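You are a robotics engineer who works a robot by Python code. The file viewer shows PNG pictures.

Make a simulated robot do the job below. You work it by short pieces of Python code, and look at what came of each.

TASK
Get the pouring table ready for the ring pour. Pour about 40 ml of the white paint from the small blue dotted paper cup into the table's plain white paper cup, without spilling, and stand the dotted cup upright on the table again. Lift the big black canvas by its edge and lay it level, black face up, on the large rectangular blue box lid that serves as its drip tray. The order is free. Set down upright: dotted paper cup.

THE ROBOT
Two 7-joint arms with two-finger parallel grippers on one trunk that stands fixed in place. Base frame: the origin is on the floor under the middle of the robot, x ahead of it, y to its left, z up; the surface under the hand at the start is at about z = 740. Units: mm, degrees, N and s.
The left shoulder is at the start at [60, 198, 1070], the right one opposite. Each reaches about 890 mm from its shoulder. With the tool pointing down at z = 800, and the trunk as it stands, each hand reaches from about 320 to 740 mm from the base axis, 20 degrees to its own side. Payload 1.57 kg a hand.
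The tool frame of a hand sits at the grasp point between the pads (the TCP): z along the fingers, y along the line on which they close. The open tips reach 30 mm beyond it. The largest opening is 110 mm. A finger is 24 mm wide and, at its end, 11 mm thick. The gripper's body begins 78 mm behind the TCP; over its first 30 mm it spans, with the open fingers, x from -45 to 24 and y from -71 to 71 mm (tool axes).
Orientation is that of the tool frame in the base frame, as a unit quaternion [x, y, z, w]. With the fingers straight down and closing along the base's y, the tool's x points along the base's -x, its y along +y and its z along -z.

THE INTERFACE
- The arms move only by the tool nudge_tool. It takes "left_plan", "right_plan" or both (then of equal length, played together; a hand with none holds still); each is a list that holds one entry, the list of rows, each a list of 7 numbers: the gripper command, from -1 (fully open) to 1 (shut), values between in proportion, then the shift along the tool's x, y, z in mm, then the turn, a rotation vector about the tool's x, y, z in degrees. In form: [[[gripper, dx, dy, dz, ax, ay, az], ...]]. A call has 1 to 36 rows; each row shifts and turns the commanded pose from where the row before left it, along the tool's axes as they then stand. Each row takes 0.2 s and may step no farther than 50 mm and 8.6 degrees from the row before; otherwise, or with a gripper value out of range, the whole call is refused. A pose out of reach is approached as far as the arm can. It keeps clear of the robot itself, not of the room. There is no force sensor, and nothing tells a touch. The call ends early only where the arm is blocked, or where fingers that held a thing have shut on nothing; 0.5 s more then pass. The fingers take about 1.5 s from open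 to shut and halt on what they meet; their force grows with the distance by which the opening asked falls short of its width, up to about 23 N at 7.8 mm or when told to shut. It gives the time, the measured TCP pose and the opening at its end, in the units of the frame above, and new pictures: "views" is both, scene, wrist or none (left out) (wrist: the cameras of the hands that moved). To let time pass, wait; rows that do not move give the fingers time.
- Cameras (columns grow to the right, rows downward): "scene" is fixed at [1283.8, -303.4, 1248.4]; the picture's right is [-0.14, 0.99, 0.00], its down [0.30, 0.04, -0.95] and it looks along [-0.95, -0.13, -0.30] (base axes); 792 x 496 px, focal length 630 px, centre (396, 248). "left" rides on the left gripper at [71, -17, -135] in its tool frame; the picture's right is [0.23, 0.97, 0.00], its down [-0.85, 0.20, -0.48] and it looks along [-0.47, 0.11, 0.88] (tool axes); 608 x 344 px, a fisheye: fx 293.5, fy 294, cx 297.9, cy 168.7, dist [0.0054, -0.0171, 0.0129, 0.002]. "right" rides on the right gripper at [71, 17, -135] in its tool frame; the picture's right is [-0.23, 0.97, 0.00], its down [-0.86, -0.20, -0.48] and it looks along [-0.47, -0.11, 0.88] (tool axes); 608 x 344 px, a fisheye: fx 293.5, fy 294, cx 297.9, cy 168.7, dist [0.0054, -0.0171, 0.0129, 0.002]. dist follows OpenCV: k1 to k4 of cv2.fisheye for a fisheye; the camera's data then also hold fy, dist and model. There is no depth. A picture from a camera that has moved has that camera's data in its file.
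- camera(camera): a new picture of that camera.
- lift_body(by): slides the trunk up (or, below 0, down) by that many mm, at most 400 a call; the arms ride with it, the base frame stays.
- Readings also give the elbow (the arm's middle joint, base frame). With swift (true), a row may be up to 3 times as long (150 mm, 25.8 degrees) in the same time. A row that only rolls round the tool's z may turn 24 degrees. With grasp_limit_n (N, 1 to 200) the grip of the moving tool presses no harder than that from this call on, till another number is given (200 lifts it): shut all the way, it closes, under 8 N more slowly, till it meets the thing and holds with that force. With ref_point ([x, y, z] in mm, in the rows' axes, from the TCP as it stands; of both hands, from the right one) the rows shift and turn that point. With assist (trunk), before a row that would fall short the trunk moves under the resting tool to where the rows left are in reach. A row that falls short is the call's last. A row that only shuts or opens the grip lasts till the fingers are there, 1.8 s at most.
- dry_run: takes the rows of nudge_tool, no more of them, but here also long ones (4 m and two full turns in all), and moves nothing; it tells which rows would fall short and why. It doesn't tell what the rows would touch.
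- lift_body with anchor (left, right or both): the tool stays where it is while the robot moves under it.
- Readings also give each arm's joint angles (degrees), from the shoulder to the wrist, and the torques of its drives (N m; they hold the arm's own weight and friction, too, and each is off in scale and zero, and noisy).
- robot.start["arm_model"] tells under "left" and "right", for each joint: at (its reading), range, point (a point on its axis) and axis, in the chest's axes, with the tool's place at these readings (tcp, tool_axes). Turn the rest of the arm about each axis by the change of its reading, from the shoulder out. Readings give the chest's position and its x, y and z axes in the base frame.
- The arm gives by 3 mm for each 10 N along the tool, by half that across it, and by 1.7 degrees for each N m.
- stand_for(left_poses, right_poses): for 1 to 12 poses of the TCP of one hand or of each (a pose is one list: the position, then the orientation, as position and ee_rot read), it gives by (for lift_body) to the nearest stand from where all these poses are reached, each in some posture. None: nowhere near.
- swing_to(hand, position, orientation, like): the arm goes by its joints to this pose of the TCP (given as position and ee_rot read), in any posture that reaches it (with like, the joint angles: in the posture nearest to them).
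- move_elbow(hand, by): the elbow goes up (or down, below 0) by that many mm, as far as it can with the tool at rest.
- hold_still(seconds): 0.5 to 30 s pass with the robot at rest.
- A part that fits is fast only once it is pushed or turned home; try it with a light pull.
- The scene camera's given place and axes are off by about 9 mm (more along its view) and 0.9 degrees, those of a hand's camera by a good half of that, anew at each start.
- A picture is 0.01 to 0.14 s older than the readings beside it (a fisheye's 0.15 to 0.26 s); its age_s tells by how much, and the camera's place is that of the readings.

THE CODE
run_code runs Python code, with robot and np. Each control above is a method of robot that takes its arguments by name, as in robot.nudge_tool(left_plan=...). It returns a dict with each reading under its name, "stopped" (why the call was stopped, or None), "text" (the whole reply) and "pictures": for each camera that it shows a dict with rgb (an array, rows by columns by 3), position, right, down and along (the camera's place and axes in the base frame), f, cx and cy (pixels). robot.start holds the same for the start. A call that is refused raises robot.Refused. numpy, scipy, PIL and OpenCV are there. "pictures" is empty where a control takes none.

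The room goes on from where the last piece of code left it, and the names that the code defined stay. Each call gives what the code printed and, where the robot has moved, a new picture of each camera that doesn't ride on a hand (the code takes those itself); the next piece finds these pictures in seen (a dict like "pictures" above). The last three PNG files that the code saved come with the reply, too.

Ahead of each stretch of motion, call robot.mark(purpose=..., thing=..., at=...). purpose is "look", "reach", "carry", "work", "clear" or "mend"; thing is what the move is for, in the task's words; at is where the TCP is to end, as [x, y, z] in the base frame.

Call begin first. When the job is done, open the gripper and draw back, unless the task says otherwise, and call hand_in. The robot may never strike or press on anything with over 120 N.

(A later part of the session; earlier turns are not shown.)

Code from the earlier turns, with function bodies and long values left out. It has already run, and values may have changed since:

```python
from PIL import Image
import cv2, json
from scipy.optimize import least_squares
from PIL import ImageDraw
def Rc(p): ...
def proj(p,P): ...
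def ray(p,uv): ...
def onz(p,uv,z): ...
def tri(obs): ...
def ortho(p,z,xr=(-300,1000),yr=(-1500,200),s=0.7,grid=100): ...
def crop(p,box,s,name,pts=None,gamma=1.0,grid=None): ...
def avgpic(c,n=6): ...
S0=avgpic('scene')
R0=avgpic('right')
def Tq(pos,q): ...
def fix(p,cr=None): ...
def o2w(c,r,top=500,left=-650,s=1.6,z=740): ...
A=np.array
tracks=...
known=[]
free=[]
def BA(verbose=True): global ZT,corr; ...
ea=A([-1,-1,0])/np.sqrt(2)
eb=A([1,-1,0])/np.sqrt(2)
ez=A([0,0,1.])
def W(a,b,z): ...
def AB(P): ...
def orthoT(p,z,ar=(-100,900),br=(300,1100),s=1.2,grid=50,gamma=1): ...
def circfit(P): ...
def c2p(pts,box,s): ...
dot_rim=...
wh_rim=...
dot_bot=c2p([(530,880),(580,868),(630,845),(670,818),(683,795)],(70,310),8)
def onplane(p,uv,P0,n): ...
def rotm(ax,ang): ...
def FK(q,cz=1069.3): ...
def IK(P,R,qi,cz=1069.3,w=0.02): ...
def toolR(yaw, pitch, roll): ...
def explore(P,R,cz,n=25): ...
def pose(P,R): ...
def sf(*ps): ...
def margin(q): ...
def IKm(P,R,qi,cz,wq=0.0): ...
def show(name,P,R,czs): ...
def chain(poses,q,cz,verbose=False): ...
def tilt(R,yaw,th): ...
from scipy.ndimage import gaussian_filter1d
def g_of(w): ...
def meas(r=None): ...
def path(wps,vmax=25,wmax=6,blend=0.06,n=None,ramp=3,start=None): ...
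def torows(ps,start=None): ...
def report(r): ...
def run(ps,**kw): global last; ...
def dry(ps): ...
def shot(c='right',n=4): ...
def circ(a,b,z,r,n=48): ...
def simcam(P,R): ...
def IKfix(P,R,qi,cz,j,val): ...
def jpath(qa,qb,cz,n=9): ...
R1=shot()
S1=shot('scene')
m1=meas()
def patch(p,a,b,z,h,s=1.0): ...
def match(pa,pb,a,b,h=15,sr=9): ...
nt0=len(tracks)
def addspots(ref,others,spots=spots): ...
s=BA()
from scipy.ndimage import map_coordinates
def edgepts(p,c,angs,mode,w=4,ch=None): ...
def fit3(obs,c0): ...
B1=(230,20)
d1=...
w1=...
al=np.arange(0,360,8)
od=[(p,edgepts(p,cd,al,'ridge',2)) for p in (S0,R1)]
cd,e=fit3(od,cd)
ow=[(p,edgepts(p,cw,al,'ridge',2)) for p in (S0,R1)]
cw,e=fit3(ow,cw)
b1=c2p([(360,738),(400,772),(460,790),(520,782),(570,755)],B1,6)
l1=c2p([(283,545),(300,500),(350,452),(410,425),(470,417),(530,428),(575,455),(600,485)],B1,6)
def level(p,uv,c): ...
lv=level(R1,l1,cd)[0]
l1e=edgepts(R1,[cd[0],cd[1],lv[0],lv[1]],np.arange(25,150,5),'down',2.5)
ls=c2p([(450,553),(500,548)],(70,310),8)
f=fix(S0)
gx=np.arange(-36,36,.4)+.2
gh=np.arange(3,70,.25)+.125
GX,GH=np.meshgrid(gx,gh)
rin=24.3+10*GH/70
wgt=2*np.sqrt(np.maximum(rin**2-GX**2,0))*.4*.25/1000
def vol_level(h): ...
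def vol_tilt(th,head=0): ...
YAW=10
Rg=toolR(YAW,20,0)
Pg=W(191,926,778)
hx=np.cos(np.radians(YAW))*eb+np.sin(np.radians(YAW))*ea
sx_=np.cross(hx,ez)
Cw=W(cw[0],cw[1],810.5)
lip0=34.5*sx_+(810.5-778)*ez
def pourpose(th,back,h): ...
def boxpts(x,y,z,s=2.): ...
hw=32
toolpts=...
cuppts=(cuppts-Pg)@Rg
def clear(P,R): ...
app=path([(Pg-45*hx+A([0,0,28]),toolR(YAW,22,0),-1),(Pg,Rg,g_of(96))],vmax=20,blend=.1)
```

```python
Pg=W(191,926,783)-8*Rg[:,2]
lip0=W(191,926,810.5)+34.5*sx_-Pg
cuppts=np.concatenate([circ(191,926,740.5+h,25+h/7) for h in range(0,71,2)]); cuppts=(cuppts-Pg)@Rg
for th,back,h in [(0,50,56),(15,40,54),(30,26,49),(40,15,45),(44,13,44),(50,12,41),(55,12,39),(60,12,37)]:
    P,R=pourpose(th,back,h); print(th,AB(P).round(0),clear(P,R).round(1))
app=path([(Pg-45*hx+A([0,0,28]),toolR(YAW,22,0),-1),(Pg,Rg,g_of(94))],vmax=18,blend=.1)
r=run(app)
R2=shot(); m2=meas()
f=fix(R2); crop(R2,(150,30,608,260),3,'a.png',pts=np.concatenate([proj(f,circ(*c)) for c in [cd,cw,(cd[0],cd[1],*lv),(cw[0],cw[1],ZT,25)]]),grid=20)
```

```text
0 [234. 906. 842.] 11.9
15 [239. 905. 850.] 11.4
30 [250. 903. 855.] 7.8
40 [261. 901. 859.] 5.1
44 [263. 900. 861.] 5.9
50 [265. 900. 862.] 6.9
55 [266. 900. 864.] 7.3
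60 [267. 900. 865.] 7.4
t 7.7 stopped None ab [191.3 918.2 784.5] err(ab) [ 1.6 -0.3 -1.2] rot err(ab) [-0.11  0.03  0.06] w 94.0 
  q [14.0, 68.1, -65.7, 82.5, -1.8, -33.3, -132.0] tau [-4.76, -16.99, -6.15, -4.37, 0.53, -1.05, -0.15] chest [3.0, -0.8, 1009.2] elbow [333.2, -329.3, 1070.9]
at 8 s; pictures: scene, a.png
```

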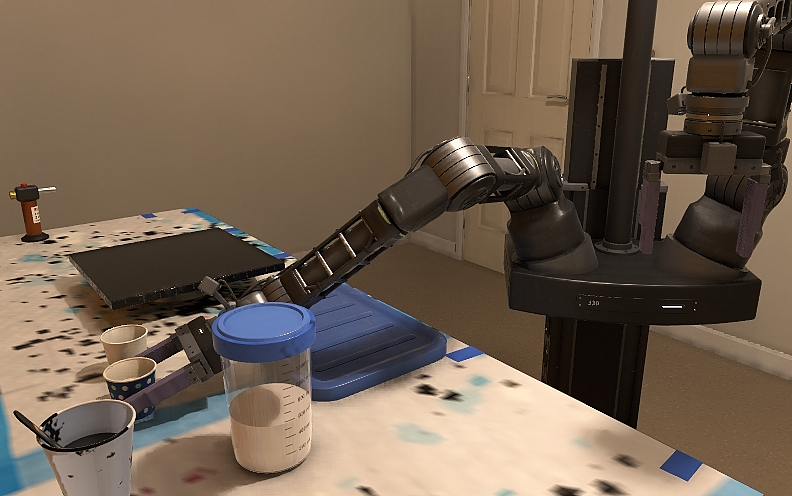

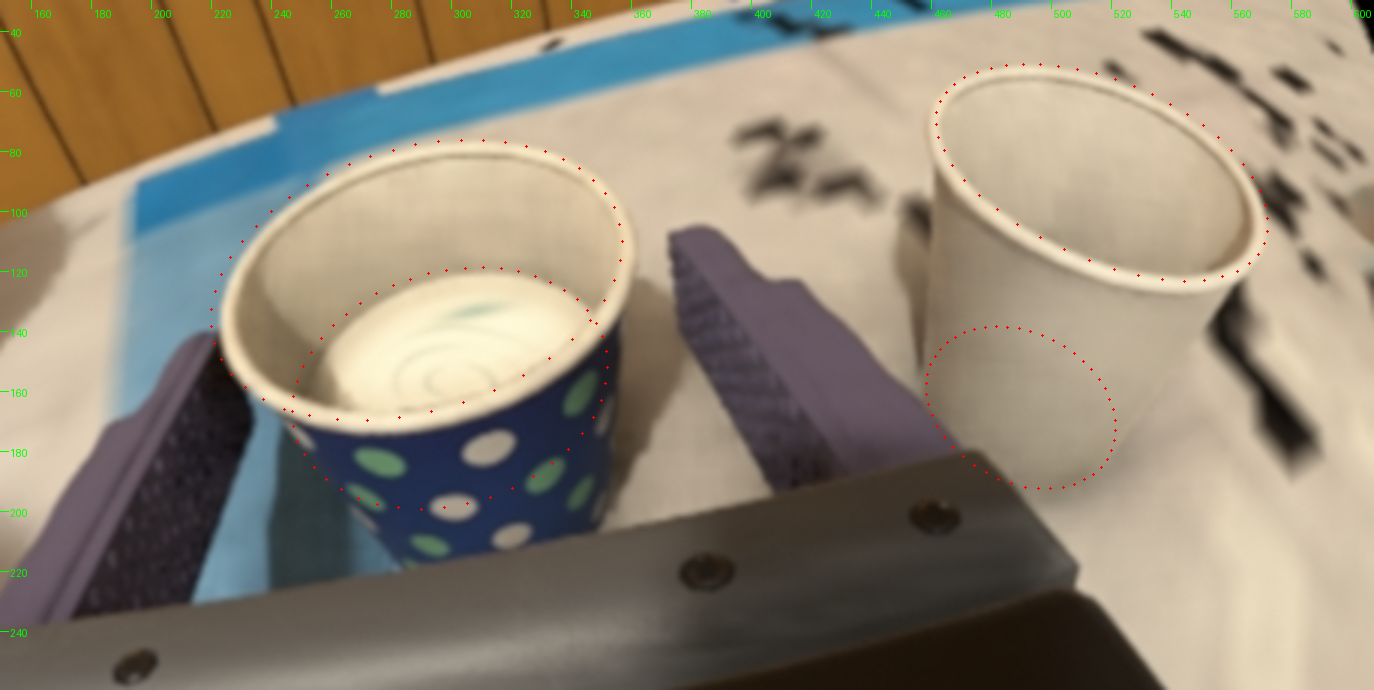

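```python
def fitrim(p,c,fixz=True,w=5):
    c=A(c,float)
    for ww in (w,2.5):
        uv=edgepts(p,c,al,'ridge',ww); X=AB(onz(fix(p),uv,c[2]))[:,:2]
        s=least_squares(lambda x:np.linalg.norm(X-x[:2],axis=1)-x[2],c[[0,1,3]],loss='cauchy',f_scale=.4); c[[0,1,3]]=s.x
    return c
c2=fitrim(R2,cd); print(c2.round(1),fitrim(R2,cw).round(1))
l2=edgepts(R2,[c2[0],c2[1],781.5,30],np.arange(40,150,5),'down',3); print(level(R2,l2,c2))
def level_cone(p,uv,c,r0=24.3):
    s=least_squares(lambda x:np.linalg.norm(AB(onz(fix(p),uv,x[0]))[:,:2]-c[:2],axis=1)-(r0+(x[0]-(c[2]-70))/7),[c[2]-35],loss='soft_l1',f_scale=.3); return s.x[0]-(c[2]-70)
print('depth',level_cone(R2,l2,c2),level_cone(R2,l2,c2,23.5),level_cone(R1,l1e,fitrim(R1,cd)))
r=run([(Pg,Rg,1.0)],grasp_limit_n=6)
R3=shot(); m3=meas(); c3=fitrim(R3,c2); print(c3.round(1))
f=fix(R3); crop(R3,(150,30,608,260),3,'a.png',pts=np.concatenate([proj(f,circ(*c)) for c in [c2,cw,(c2[0],c2[1],*lv)]]),grid=20)
```

```text
[192.4 923.8 810.3  33.3] [316.  897.4 810.1  33.4]
(array([782.4,  28.4]), np.float64(0.16))
depth 40.56332505723776 41.19828610085585 40.439551667699675
t 10.8 stopped None ab [190.1 919.7 785. ] err(ab) [ 0.4  1.1 -0.7] rot err(ab) [-0.24 -0.11  0.02] w 61.3 
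  q [14.0, 68.2, -66.0, 82.4, -1.7, -33.2, -132.0] tau [-5.4, -15.48, -5.48, -4.23, 0.39, -0.86, -0.19] chest [2.9, -0.7, 1009.2] elbow [333.2, -329.3, 1070.9]
[192.4 925.1 810.3  32.5]
at 11 s; pictures: scene, a.png
```

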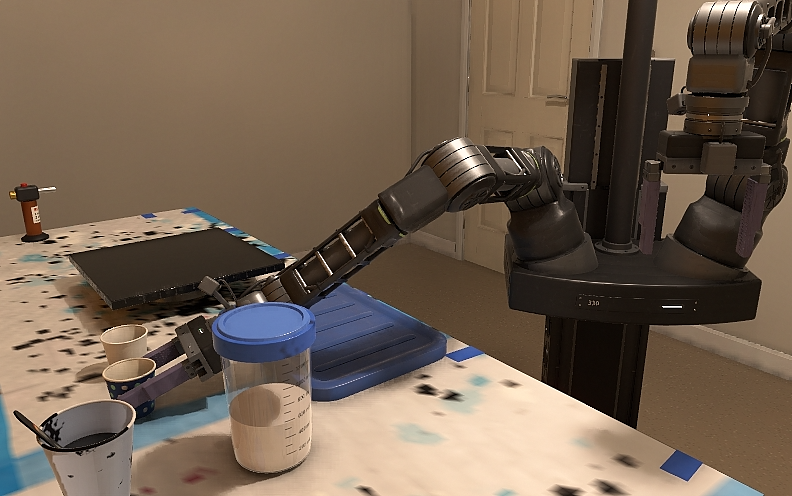

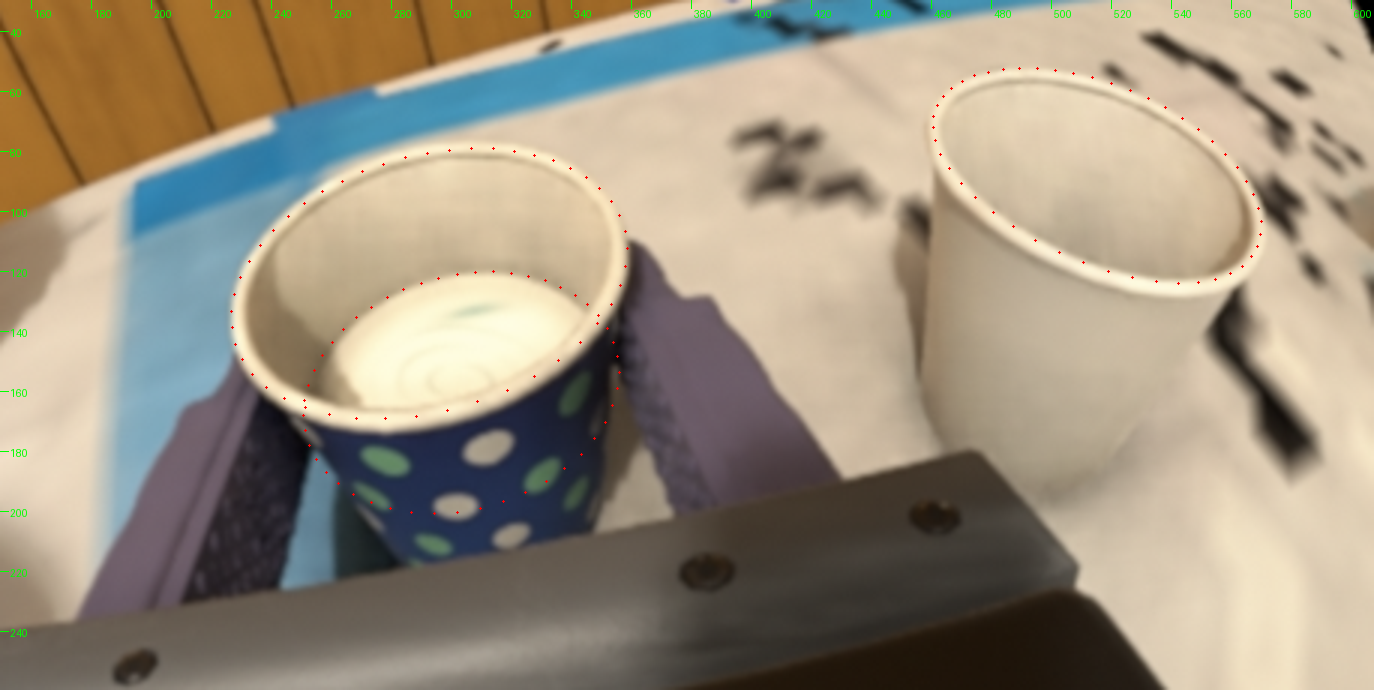

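```python
Cw=W(317.5,898,810.5)
KT=A([(0,50,56),(15,40,54),(30,24,50),(38,14,47),(44,13,44.5),(50,12,41),(55,12,39),(60,12,37),(66,12,35)],float)
def pp_(th): return (*pourpose(th,np.interp(th,KT[:,0],KT[:,1]),np.interp(th,KT[:,0],KT[:,2])),1.0)
ps=path([(Pg+A([0,0,35]),Rg,1),pp_(12),pp_(26),pp_(37)],vmax=11,wmax=3.5,blend=.05,ramp=3)
print(len(ps),[clear(p,R).round(0) for p,R,g in ps])
robot.mark(purpose='carry',thing='blue dotted paper cup',at=ps[-1][0].round(0).tolist())
r=run(ps)
def cupcirc(m,h,r,n=48):
    X=circ(191.5,925.5,740.5+h,r,n); return ((X-m3[0])@m3[1])@m[1].T+m[0]
def look(n=2,ov=True):
    global Rn,Sn,mn
    Rn=shot('right',n); Sn=shot('scene',n); mn=meas()
    X=np.concatenate([cupcirc(mn,69.3,33.5),circ(*cw)])
    crop(Rn,(180,20,580,250),3,'a.png',pts=proj(fix(Rn),X) if ov else None,grid=20)
    crop(Sn,(70,250,230,390),6,'b.png',pts=proj(fix(Sn),np.concatenate([X,cupcirc(mn,0,25)])) if ov else None,grid=10)
look()
```

```text
19 [np.float64(45.0), np.float64(45.0), np.float64(45.0), np.float64(45.0), np.float64(42.0), np.float64(35.0), np.float64(28.0), np.float64(21.0), np.float64(17.0), np.float64(12.0), np.float64(11.0), np.float64(10.0), np.float64(9.0), np.float64(8.0), np.float64(7.0), np.float64(6.0), np.float64(6.0), np.float64(5.0), np.float64(5.0)]
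t 14.7 stopped None ab [260.7 900.2 859.4] err(ab) [ 1.3 -0.4  0.5] rot err(ab) [-0.21 -0.04 -0.23] w 58.5 
  q [31.3, 45.9, -49.4, 86.5, -30.7, -47.4, -98.9] tau [-3.24, -17.47, -3.36, -7.02, 0.7, -1.33, -0.16] chest [2.7, -1.2, 1009.1] elbow [248.3, -403.6, 1145.5]
at 16 s; pictures: scene, a.png, b.png
```

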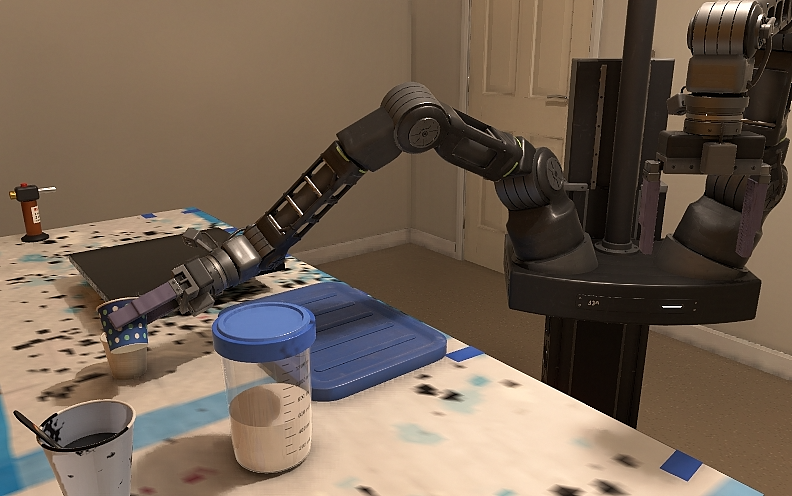

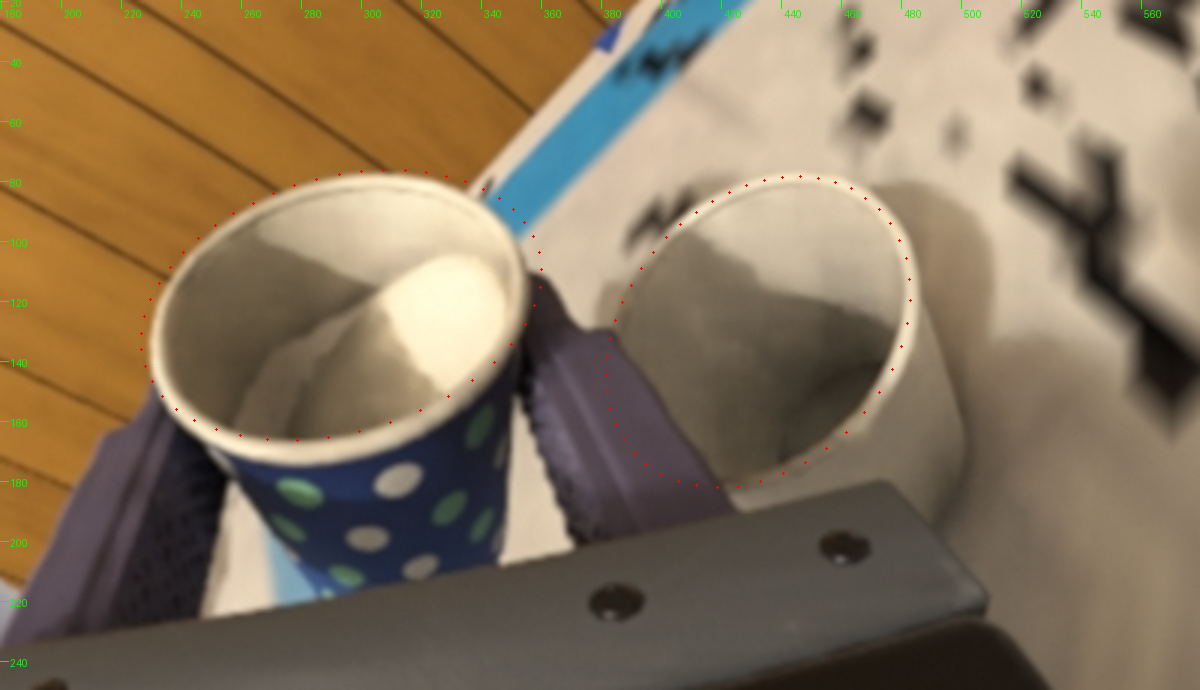

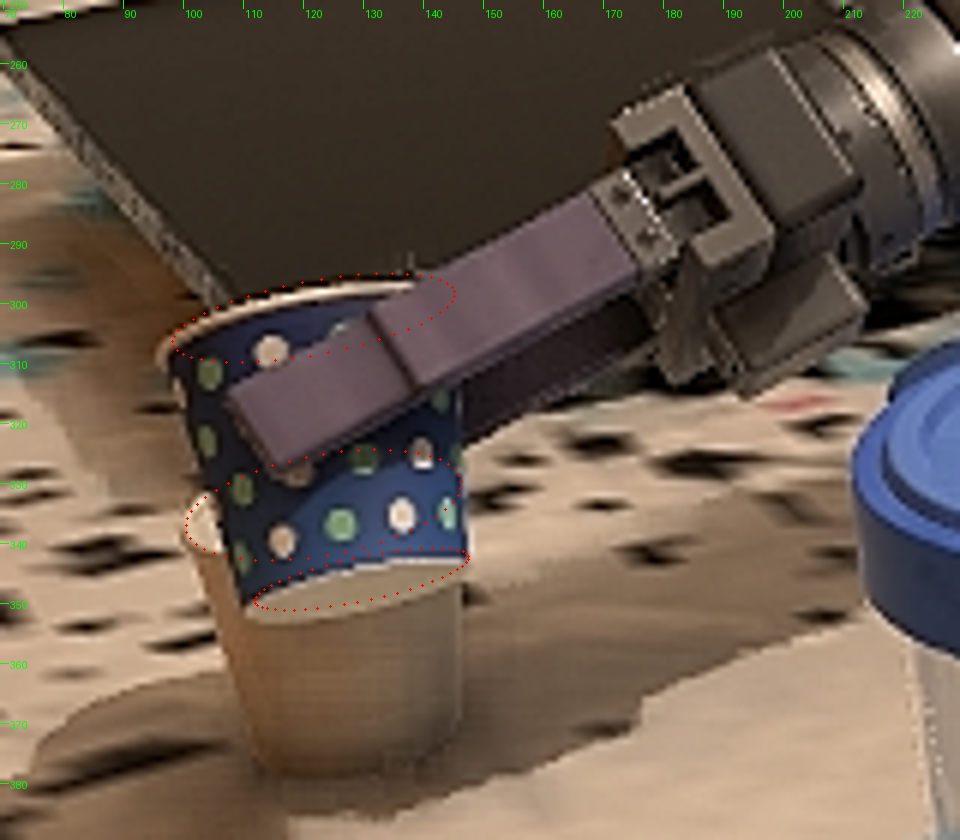

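```python
Re=Rn
def tiltpath(t0,t1,n): return [pp_(t0+(t1-t0)*(0.5-0.5*np.cos(np.pi*k/n))) for k in range(1,n+1)]
ps=[pp_(t) for t in [37.8,39.2,40.6,41.8,43,44,45,46,47,48,49,50,51,52,52.7,53]]
robot.mark(purpose='work',thing='white paint from the dotted cup into the plain white paper cup',at=ps[-1][0].round(0).tolist())
r=run(ps,views='wrist'); Pa=r['pictures']['right']; Pa['cam']='right'
last=robot.hold_still(seconds=1.5); report(last)
Pb=shot('right',1)
o=Image.new('RGB',(1200,1120))
for i,p in enumerate((Pa,Pb)):
    pts=np.concatenate([proj(fix(p),circ(cw[0],cw[1],740.5+h,24.3+h/7,72)[6:30]) for h in (3,21.7)])
    o.paste(crop(p,(215,60,515,200),4,None,pts=pts,grid=20),(0,560*i))
o.save('a.png')
```

```text
t 19.5 stopped None ab [263.4 899.5 863.1] err(ab) [-1.1 -0.2  0.2] rot err(ab) [-0.44 -0.05  0.05] w 58.5 
  q [37.8, 45.5, -43.9, 84.5, -33.8, -53.5, -85.1] tau [-2.73, -19.02, -2.85, -6.75, 0.67, -1.28, -0.13] chest [2.7, -1.2, 1009.1] elbow [233.3, -421.0, 1138.4]
t 21.3 stopped None ab [263.6 899.6 863.3] err(ab) [-0.8 -0.1  0.4] rot err(ab) [-0.44 -0.05  0.05] w 58.5 
  q [37.8, 45.5, -43.9, 84.5, -33.8, -53.5, -85.1] tau [-3.14, -18.56, -2.78, -6.71, 0.76, -1.3, -0.16] chest [2.7, -1.2, 1009.1] elbow [233.3, -421.0, 1138.4]
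at 22 s; pictures: scene, a.png
```

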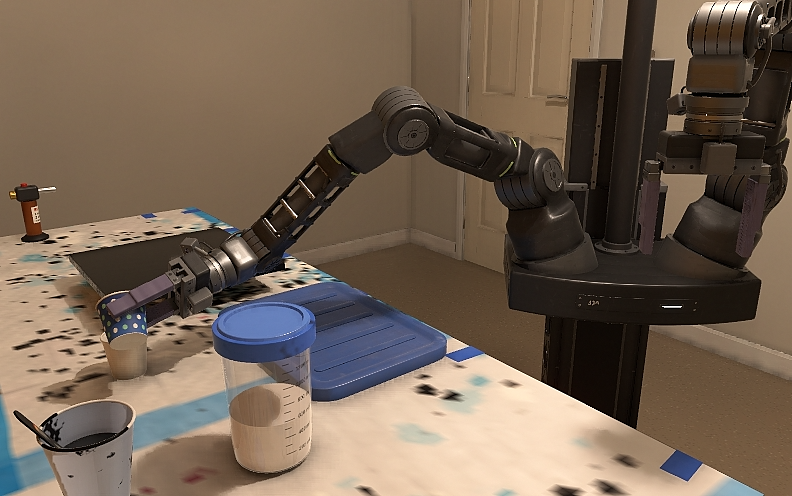

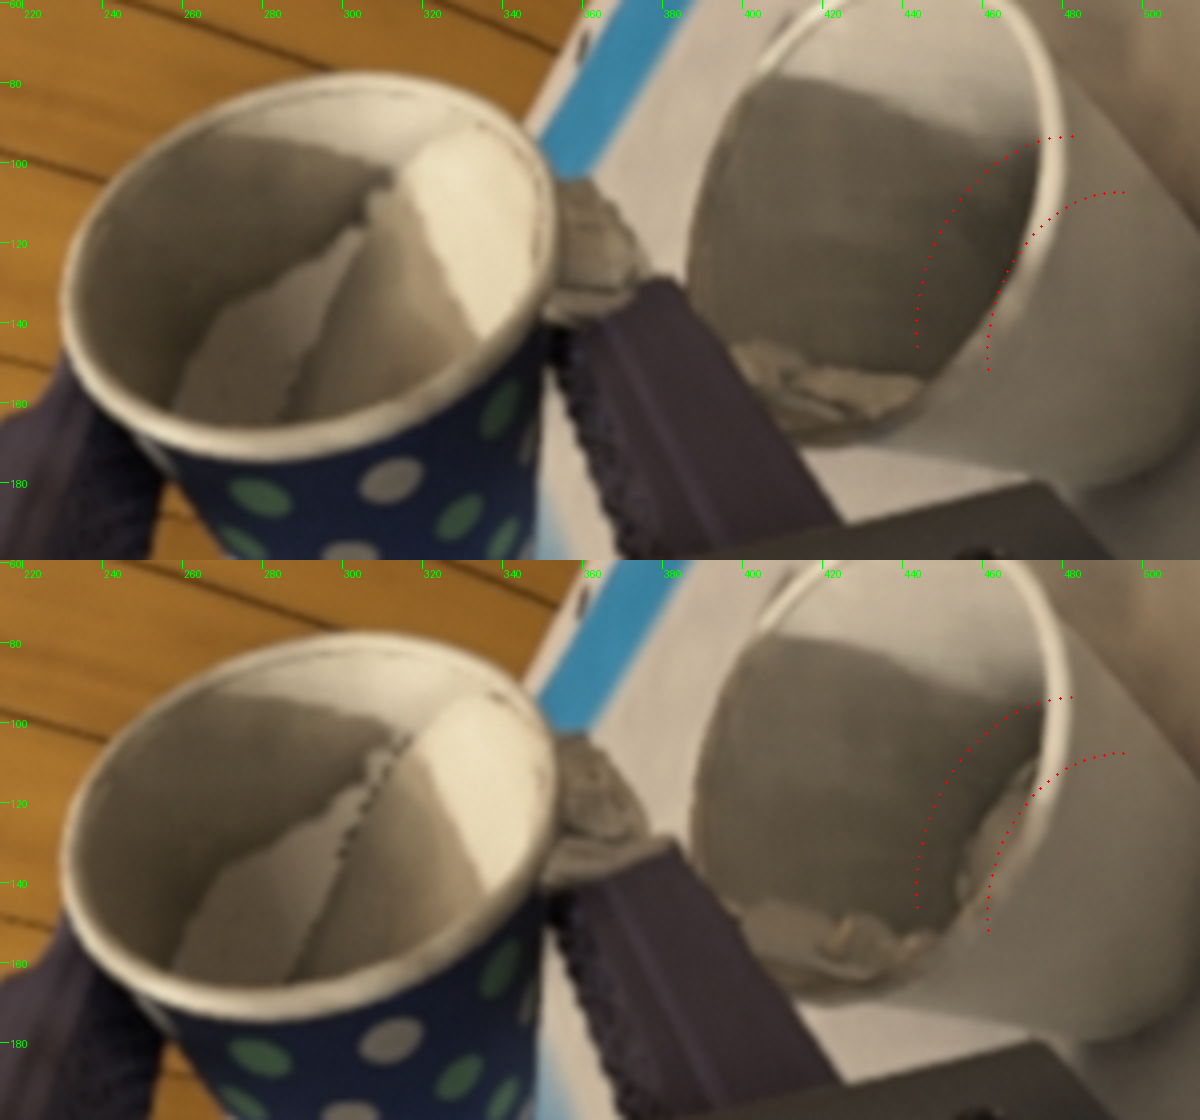

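```python
Pc=shot('right',1); Sc=shot('scene',1); mn=meas()
Lp=cupcirc(mn,70,33); Lp=Lp[Lp[:,2].argmin()]; print(AB(Lp))
line=A([Lp-ez*k for k in range(0,105,5)])
o=Image.new('RGB',(1200,1280))
for i,p in enumerate((Pb,Pc)):
    pts=np.concatenate([proj(fix(p),circ(cw[0],cw[1],740.5+h,24.3+h/7,72)[6:30]) for h in (3,21.7)]+[proj(fix(p),line),proj(fix(p),circ(*cw))])
    o.paste(crop(p,(235,50,535,210),4,None,pts=pts,grid=20,gamma=.7),(0,640*i))
o.save('a.png'); crop(Sc,(70,270,190,400),8,'b.png',grid=10)
```

```text
[304.66825662 899.65181943 851.99675124]
at 24 s; pictures: a.png, b.png
```

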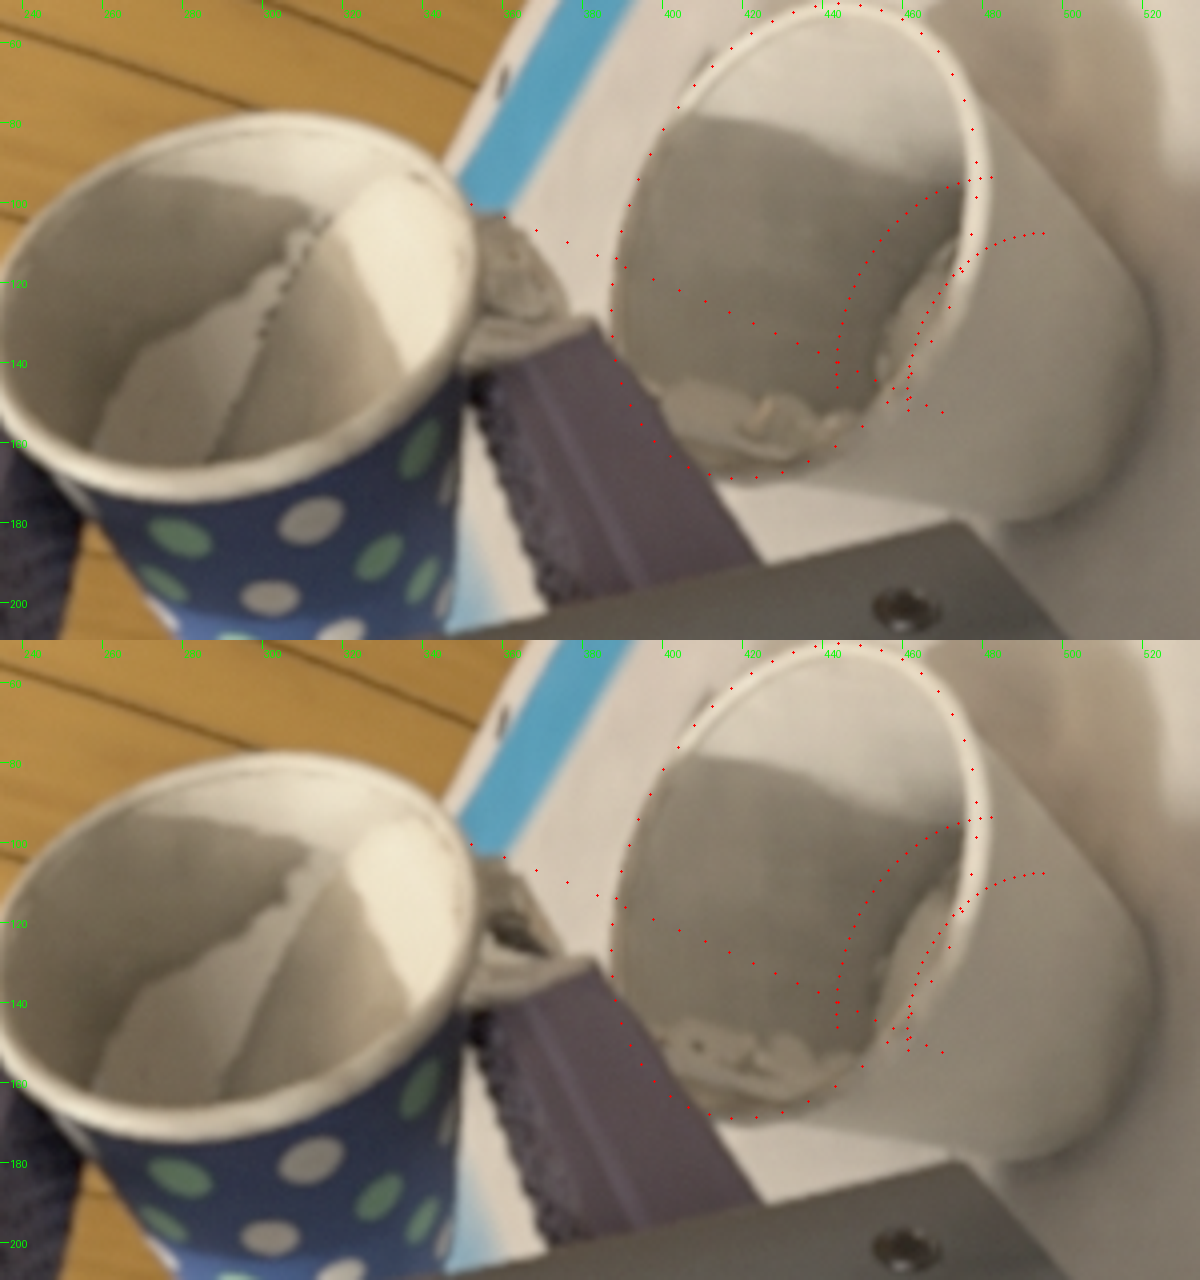

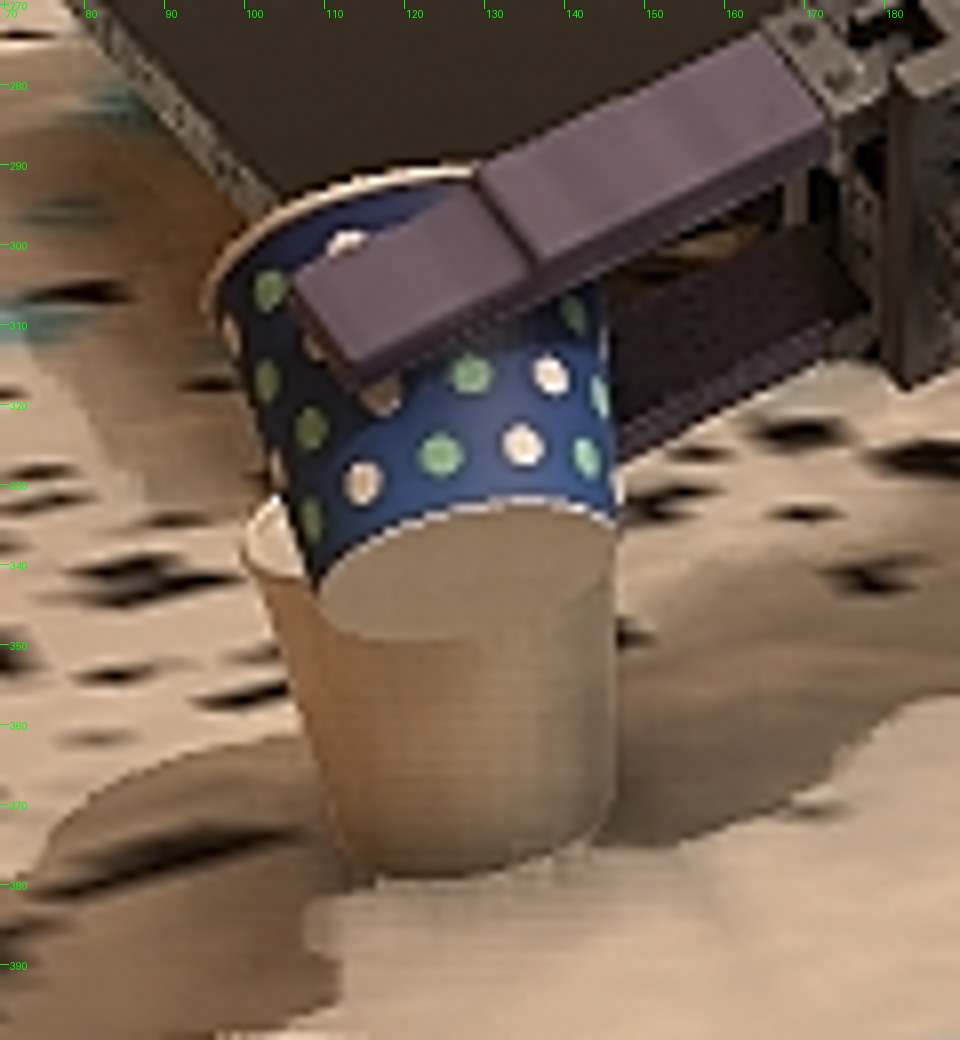

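```python
print('finger low edge',AB(A([mn[0]+mn[1]@A([-12,40,z]) for z in (-5,10,29)])-Cw).round(0))
def pq(th,back,h): return (*pourpose(th,back,h),1.0)
ps=[pq(53.3,8,40),pq(54,2,39.5),pq(54.7,-3,39),pq(55.4,-5,39),pq(56,-5,38.5),pq(56.5,-5,38)]
print([clear(p,R).round(1) for p,R,g in ps])
robot.mark(purpose='work',thing='white paint from the dotted cup into the plain white paper cup',at=ps[-1][0].round(0).tolist())
r=run(ps,views='both'); Pa=r['pictures']['right']; Pa['cam']='right'; Sc=r['pictures']['scene']; Sc['cam']='scene'
def showp(pl):
    o=Image.new('RGB',(1200,680*len(pl)))
    for i,p in enumerate(pl):
        pts=np.concatenate([proj(fix(p),circ(cw[0],cw[1],740.5+h,24.3+h/7,72)[6:30]) for h in (3,21.7)]+[proj(fix(p),circ(*cw))])
        o.paste(crop(p,(225,55,525,225),4,None,pts=pts,grid=20,gamma=.7),(0,680*i))
    o.save('a.png')
showp([Pa]); crop(Sc,(70,270,190,400),8,'b.png',grid=10)
```

```text
finger low edge [[-39. -10.  15.]
 [-41.   4.  12.]
 [-43.  23.   8.]]
[np.float64(6.6), np.float64(4.7), np.float64(4.3), np.float64(4.7), np.float64(4.6), np.float64(4.4)]
t 26.3 stopped None ab [284.1 896.2 862.5] err(ab) [ 2.1 -0.4 -1.1] rot err(ab) [-0.19 -0.29  0.25] w 58.5 
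  q [41.0, 46.1, -43.1, 82.9, -35.4, -56.0, -80.9] tau [-2.86, -18.54, -2.49, -6.71, 0.86, -1.36, -0.27] chest [2.6, -1.2, 1009.1] elbow [227.6, -430.1, 1130.7]
at 27 s; pictures: scene, a.png, b.png
```

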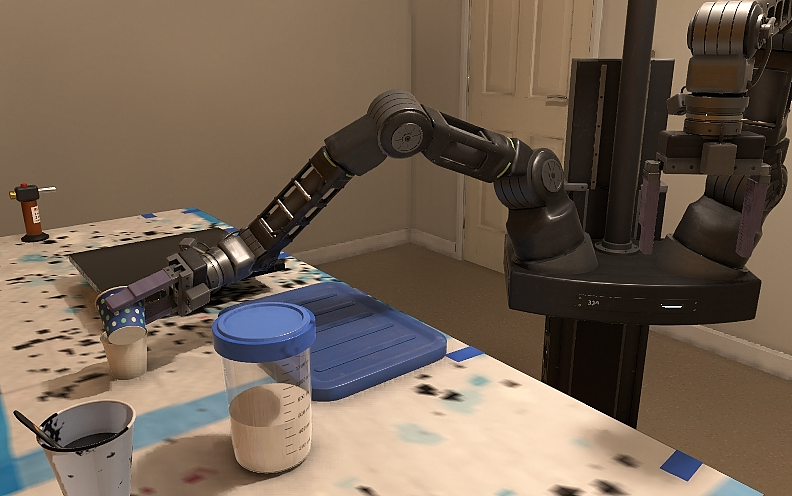

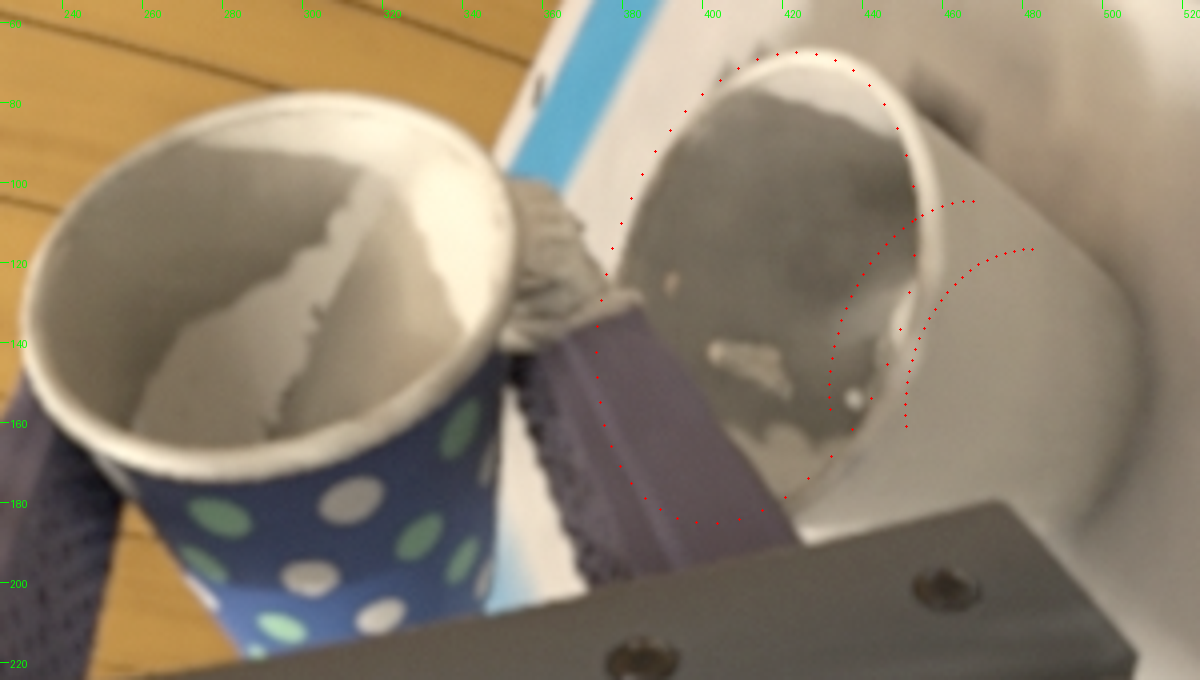

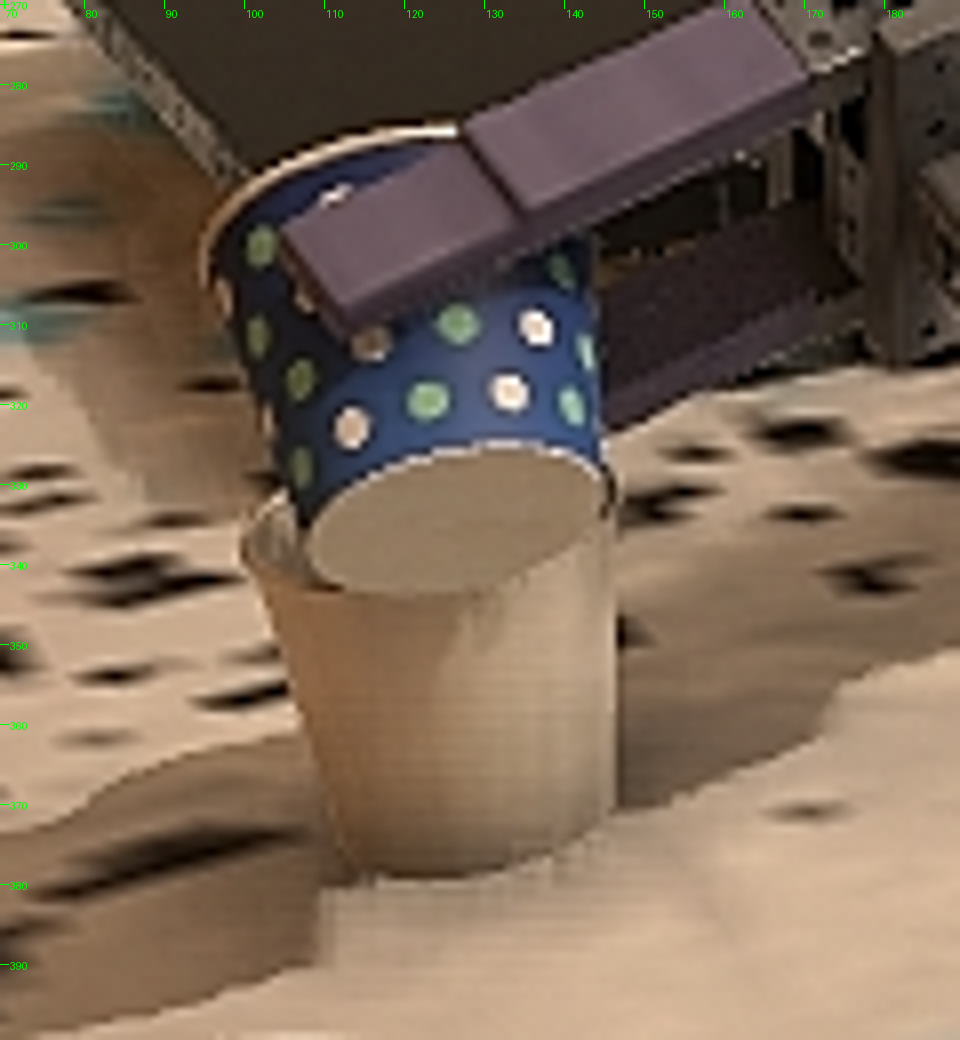

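```python
def profile(p,angs=np.arange(60,125,4),c=None):
    c=c if c is not None else cw
    f=fix(p); g=p['rgb'].astype(float).mean(2); hs=np.arange(4,34,1.); out=[]
    for h in hs:
        t=np.radians(angs); r=24.3+h/7; uv=proj(f,W(c[0]+r*np.cos(t),c[1]+r*np.sin(t),np.full(len(t),740.5+h)))
        out.append(map_coordinates(g,[uv[:,1],uv[:,0]],order=1).mean())
    return dict(zip(hs.astype(int).tolist(),np.round(out).astype(int).tolist()))
def unwrap(p,c=None,s=8):
    c=c if c is not None else cw
    H,T=np.meshgrid(np.arange(74,0,-1/s),np.radians(np.arange(190,-10,-2/s)),indexing='ij'); r=24.3+H/7
    uv=proj(fix(p),W(c[0]+r*np.cos(T),c[1]+r*np.sin(T),740.5+H)).astype(np.float32)
    im=cv2.remap(p['rgb'],uv[...,0],uv[...,1],cv2.INTER_CUBIC).astype(float); lo,hi=np.percentile(im,[.5,90]); im=Image.fromarray(np.clip((im-lo)/(hi-lo)*235+10,0,255).astype(np.uint8)); d=ImageDraw.Draw(im)
    for h in range(5,75,5):
        y=(74-h)*s; d.text((2,y-5),str(h),fill=(255,0,0))
        for x in range(30,im.width,60): d.line([(x,y),(x+6,y)],fill=(255,0,0))
    return im
Pb=shot('right',2); print(profile(Pb)); showp([Pb]); unwrap(Pb).save('b.png')
```

```text
{4: 117, 5: 118, 6: 118, 7: 119, 8: 124, 9: 132, 10: 136, 11: 138, 12: 140, 13: 138, 14: 128, 15: 109, 16: 94, 17: 87, 18: 85, 19: 83, 20: 80, 21: 77, 22: 73, 23: 70, 24: 68, 25: 67, 26: 66, 27: 65, 28: 64, 29: 64, 30: 64, 31: 63, 32: 63, 33: 63}
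at 29 s; pictures: a.png, b.png
```

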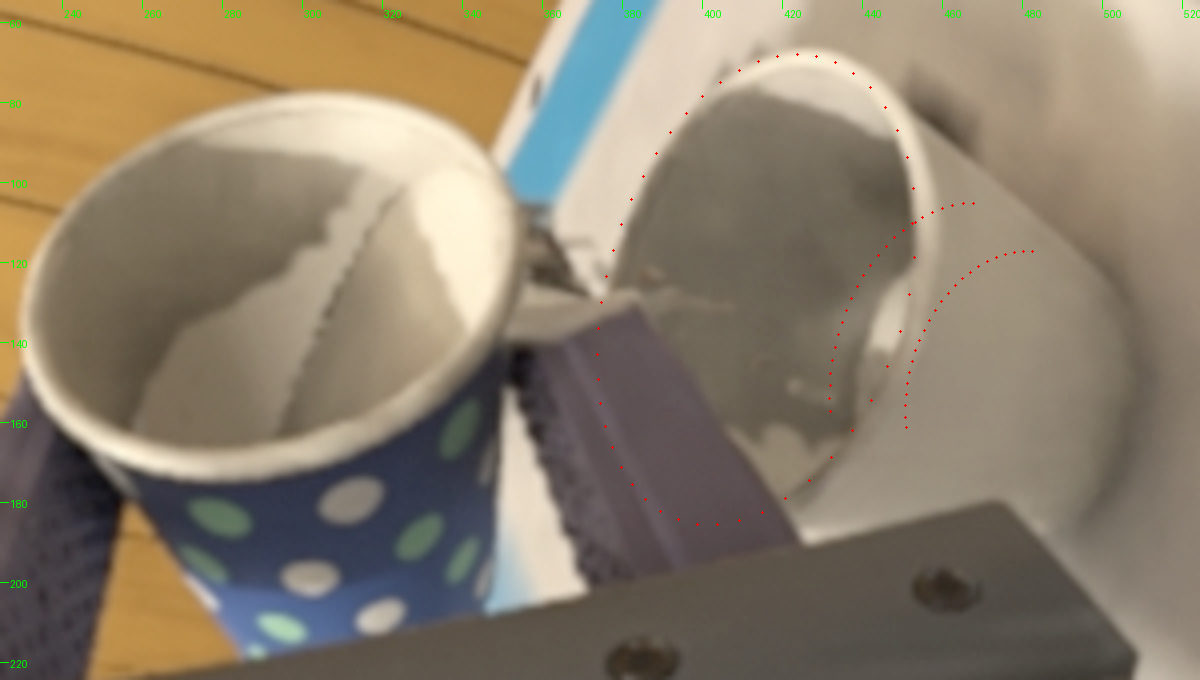

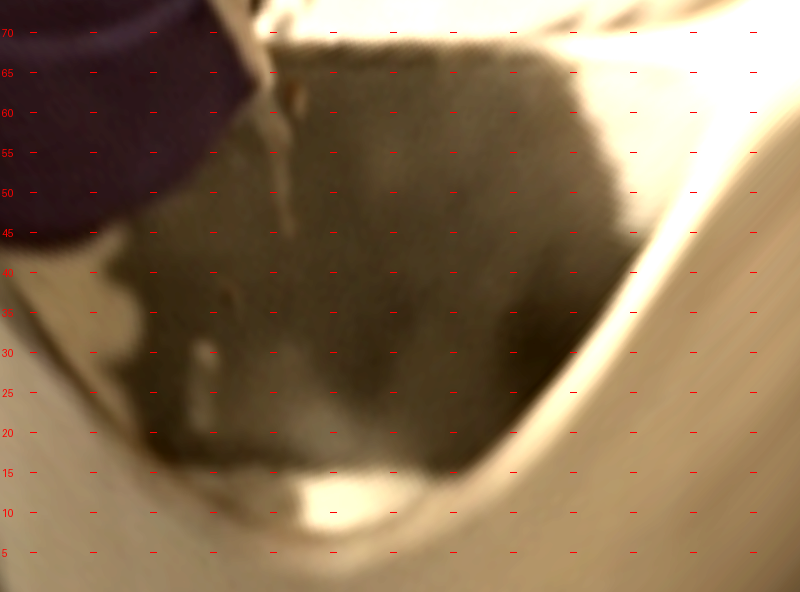

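```python
Pc=shot('right',2)
ce=fitrim(Re,cw,w=3); cc=fitrim(Pc,cw,w=3); print(ce.round(1),cc.round(1))
print(profile(Re,c=ce)); print(profile(Pc,c=cc))
o=Image.new('RGB',(1600,592)); o.paste(unwrap(Re,ce),(0,0)); o.paste(unwrap(Pc,cc),(800,0)); o.save('b.png'); showp([Pc])
```

```text
[318.3 898.  810.1  34.3] [318.8 900.4 810.1  34.6]
{4: 46, 5: 48, 6: 49, 7: 51, 8: 52, 9: 54, 10: 55, 11: 57, 12: 58, 13: 59, 14: 60, 15: 61, 16: 63, 17: 64, 18: 66, 19: 67, 20: 69, 21: 70, 22: 72, 23: 73, 24: 75, 25: 76, 26: 78, 27: 79, 28: 81, 29: 82, 30: 83, 31: 84, 32: 86, 33: 87}
{4: 109, 5: 109, 6: 114, 7: 123, 8: 129, 9: 131, 10: 131, 11: 130, 12: 128, 13: 125, 14: 117, 15: 103, 16: 86, 17: 76, 18: 72, 19: 70, 20: 67, 21: 64, 22: 62, 23: 61, 24: 60, 25: 59, 26: 58, 27: 58, 28: 58, 29: 57, 30: 57, 31: 57, 32: 57, 33: 57}
at 32 s; pictures: b.png, a.png
```

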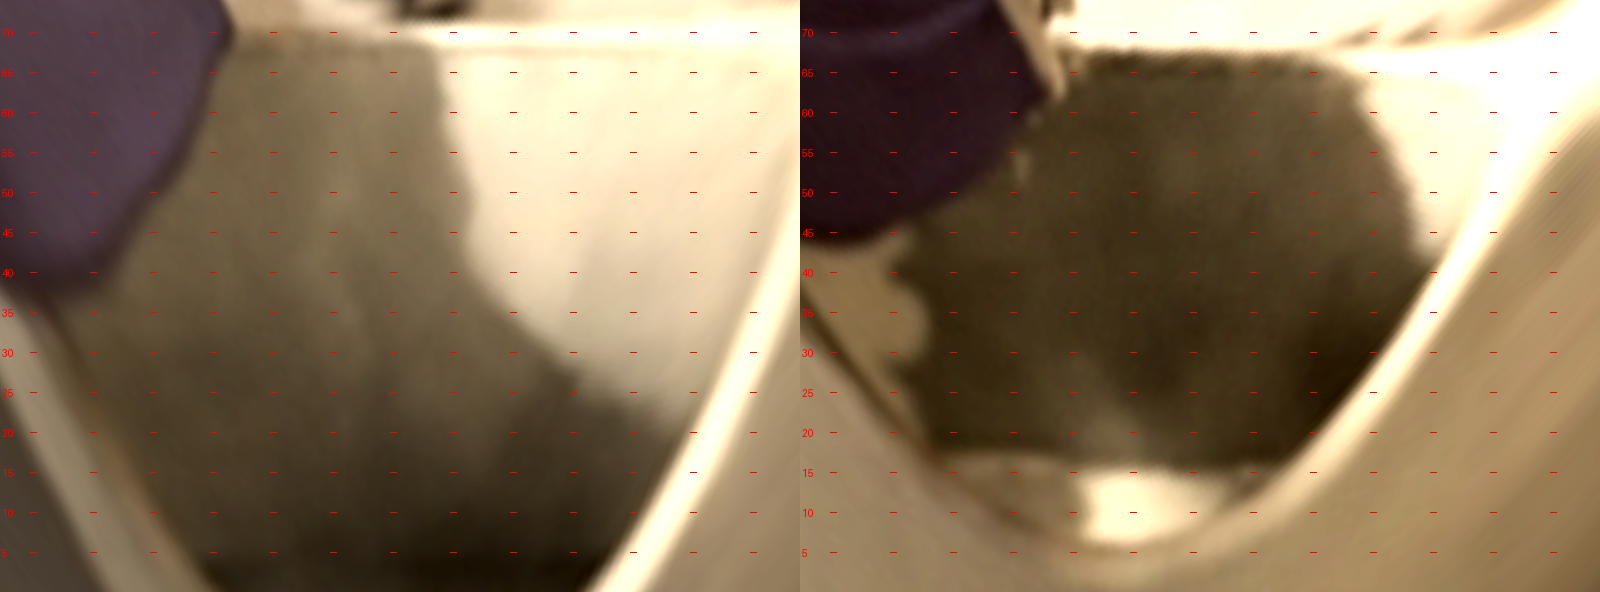

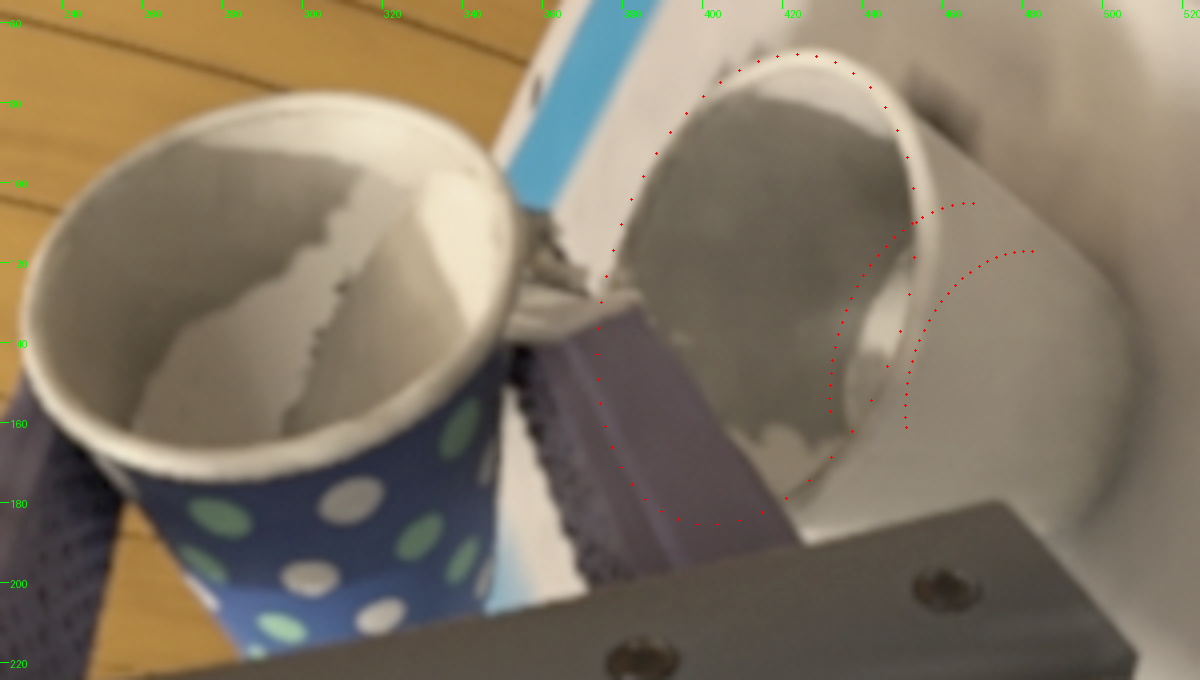

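```python
print(profile(Pc))
ps=[pq(57,-6,38.5),pq(57.6,-7,38.5),pq(58.2,-7,38.5)]
r=run(ps)
last=robot.hold_still(seconds=2.5); report(last)
Pd=shot('right',2); print(profile(Pd))
o=Image.new('RGB',(1600,592)); o.paste(unwrap(Pc),(0,0)); o.paste(unwrap(Pd),(800,0)); o.save('b.png'); showp([Pd])
```

```text
{4: 107, 5: 108, 6: 108, 7: 109, 8: 116, 9: 124, 10: 128, 11: 129, 12: 129, 13: 128, 14: 126, 15: 122, 16: 111, 17: 95, 18: 81, 19: 73, 20: 70, 21: 68, 22: 65, 23: 63, 24: 62, 25: 61, 26: 60, 27: 59, 28: 58, 29: 58, 30: 58, 31: 57, 32: 57, 33: 57}
t 35.3 stopped None ab [284.6 897.4 864. ] err(ab) [ 0.2  1.2 -1.3] rot err(ab) [-0.08 -0.32  0.05] w 58.5 
  q [41.9, 46.2, -42.5, 82.3, -35.7, -56.7, -79.2] tau [-3.36, -18.85, -2.66, -6.8, 0.86, -1.23, -0.2] chest [2.6, -1.2, 1009.1] elbow [220.9, -432.2, 1130.5]
t 38.0 stopped None ab [284.8 897.4 864.3] err(ab) [ 0.3  1.2 -1. ] rot err(ab) [-0.08 -0.32  0.05] w 58.1 
  q [41.9, 46.2, -42.6, 82.4, -35.7, -56.7, -79.2] tau [-3.17, -19.07, -2.91, -6.31, 0.79, -1.24, -0.15] chest [2.6, -1.2, 1009.1] elbow [220.9, -432.2, 1130.5]
{4: 109, 5: 111, 6: 113, 7: 115, 8: 115, 9: 118, 10: 127, 11: 136, 12: 142, 13: 145, 14: 147, 15: 148, 16: 148, 17: 141, 18: 121, 19: 103, 20: 94, 21: 89, 22: 85, 23: 81, 24: 77, 25: 74, 26: 71, 27: 69, 28: 67, 29: 66, 30: 65, 31: 64, 32: 63, 33: 62}
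at 39 s; pictures: scene, b.png, a.png
```

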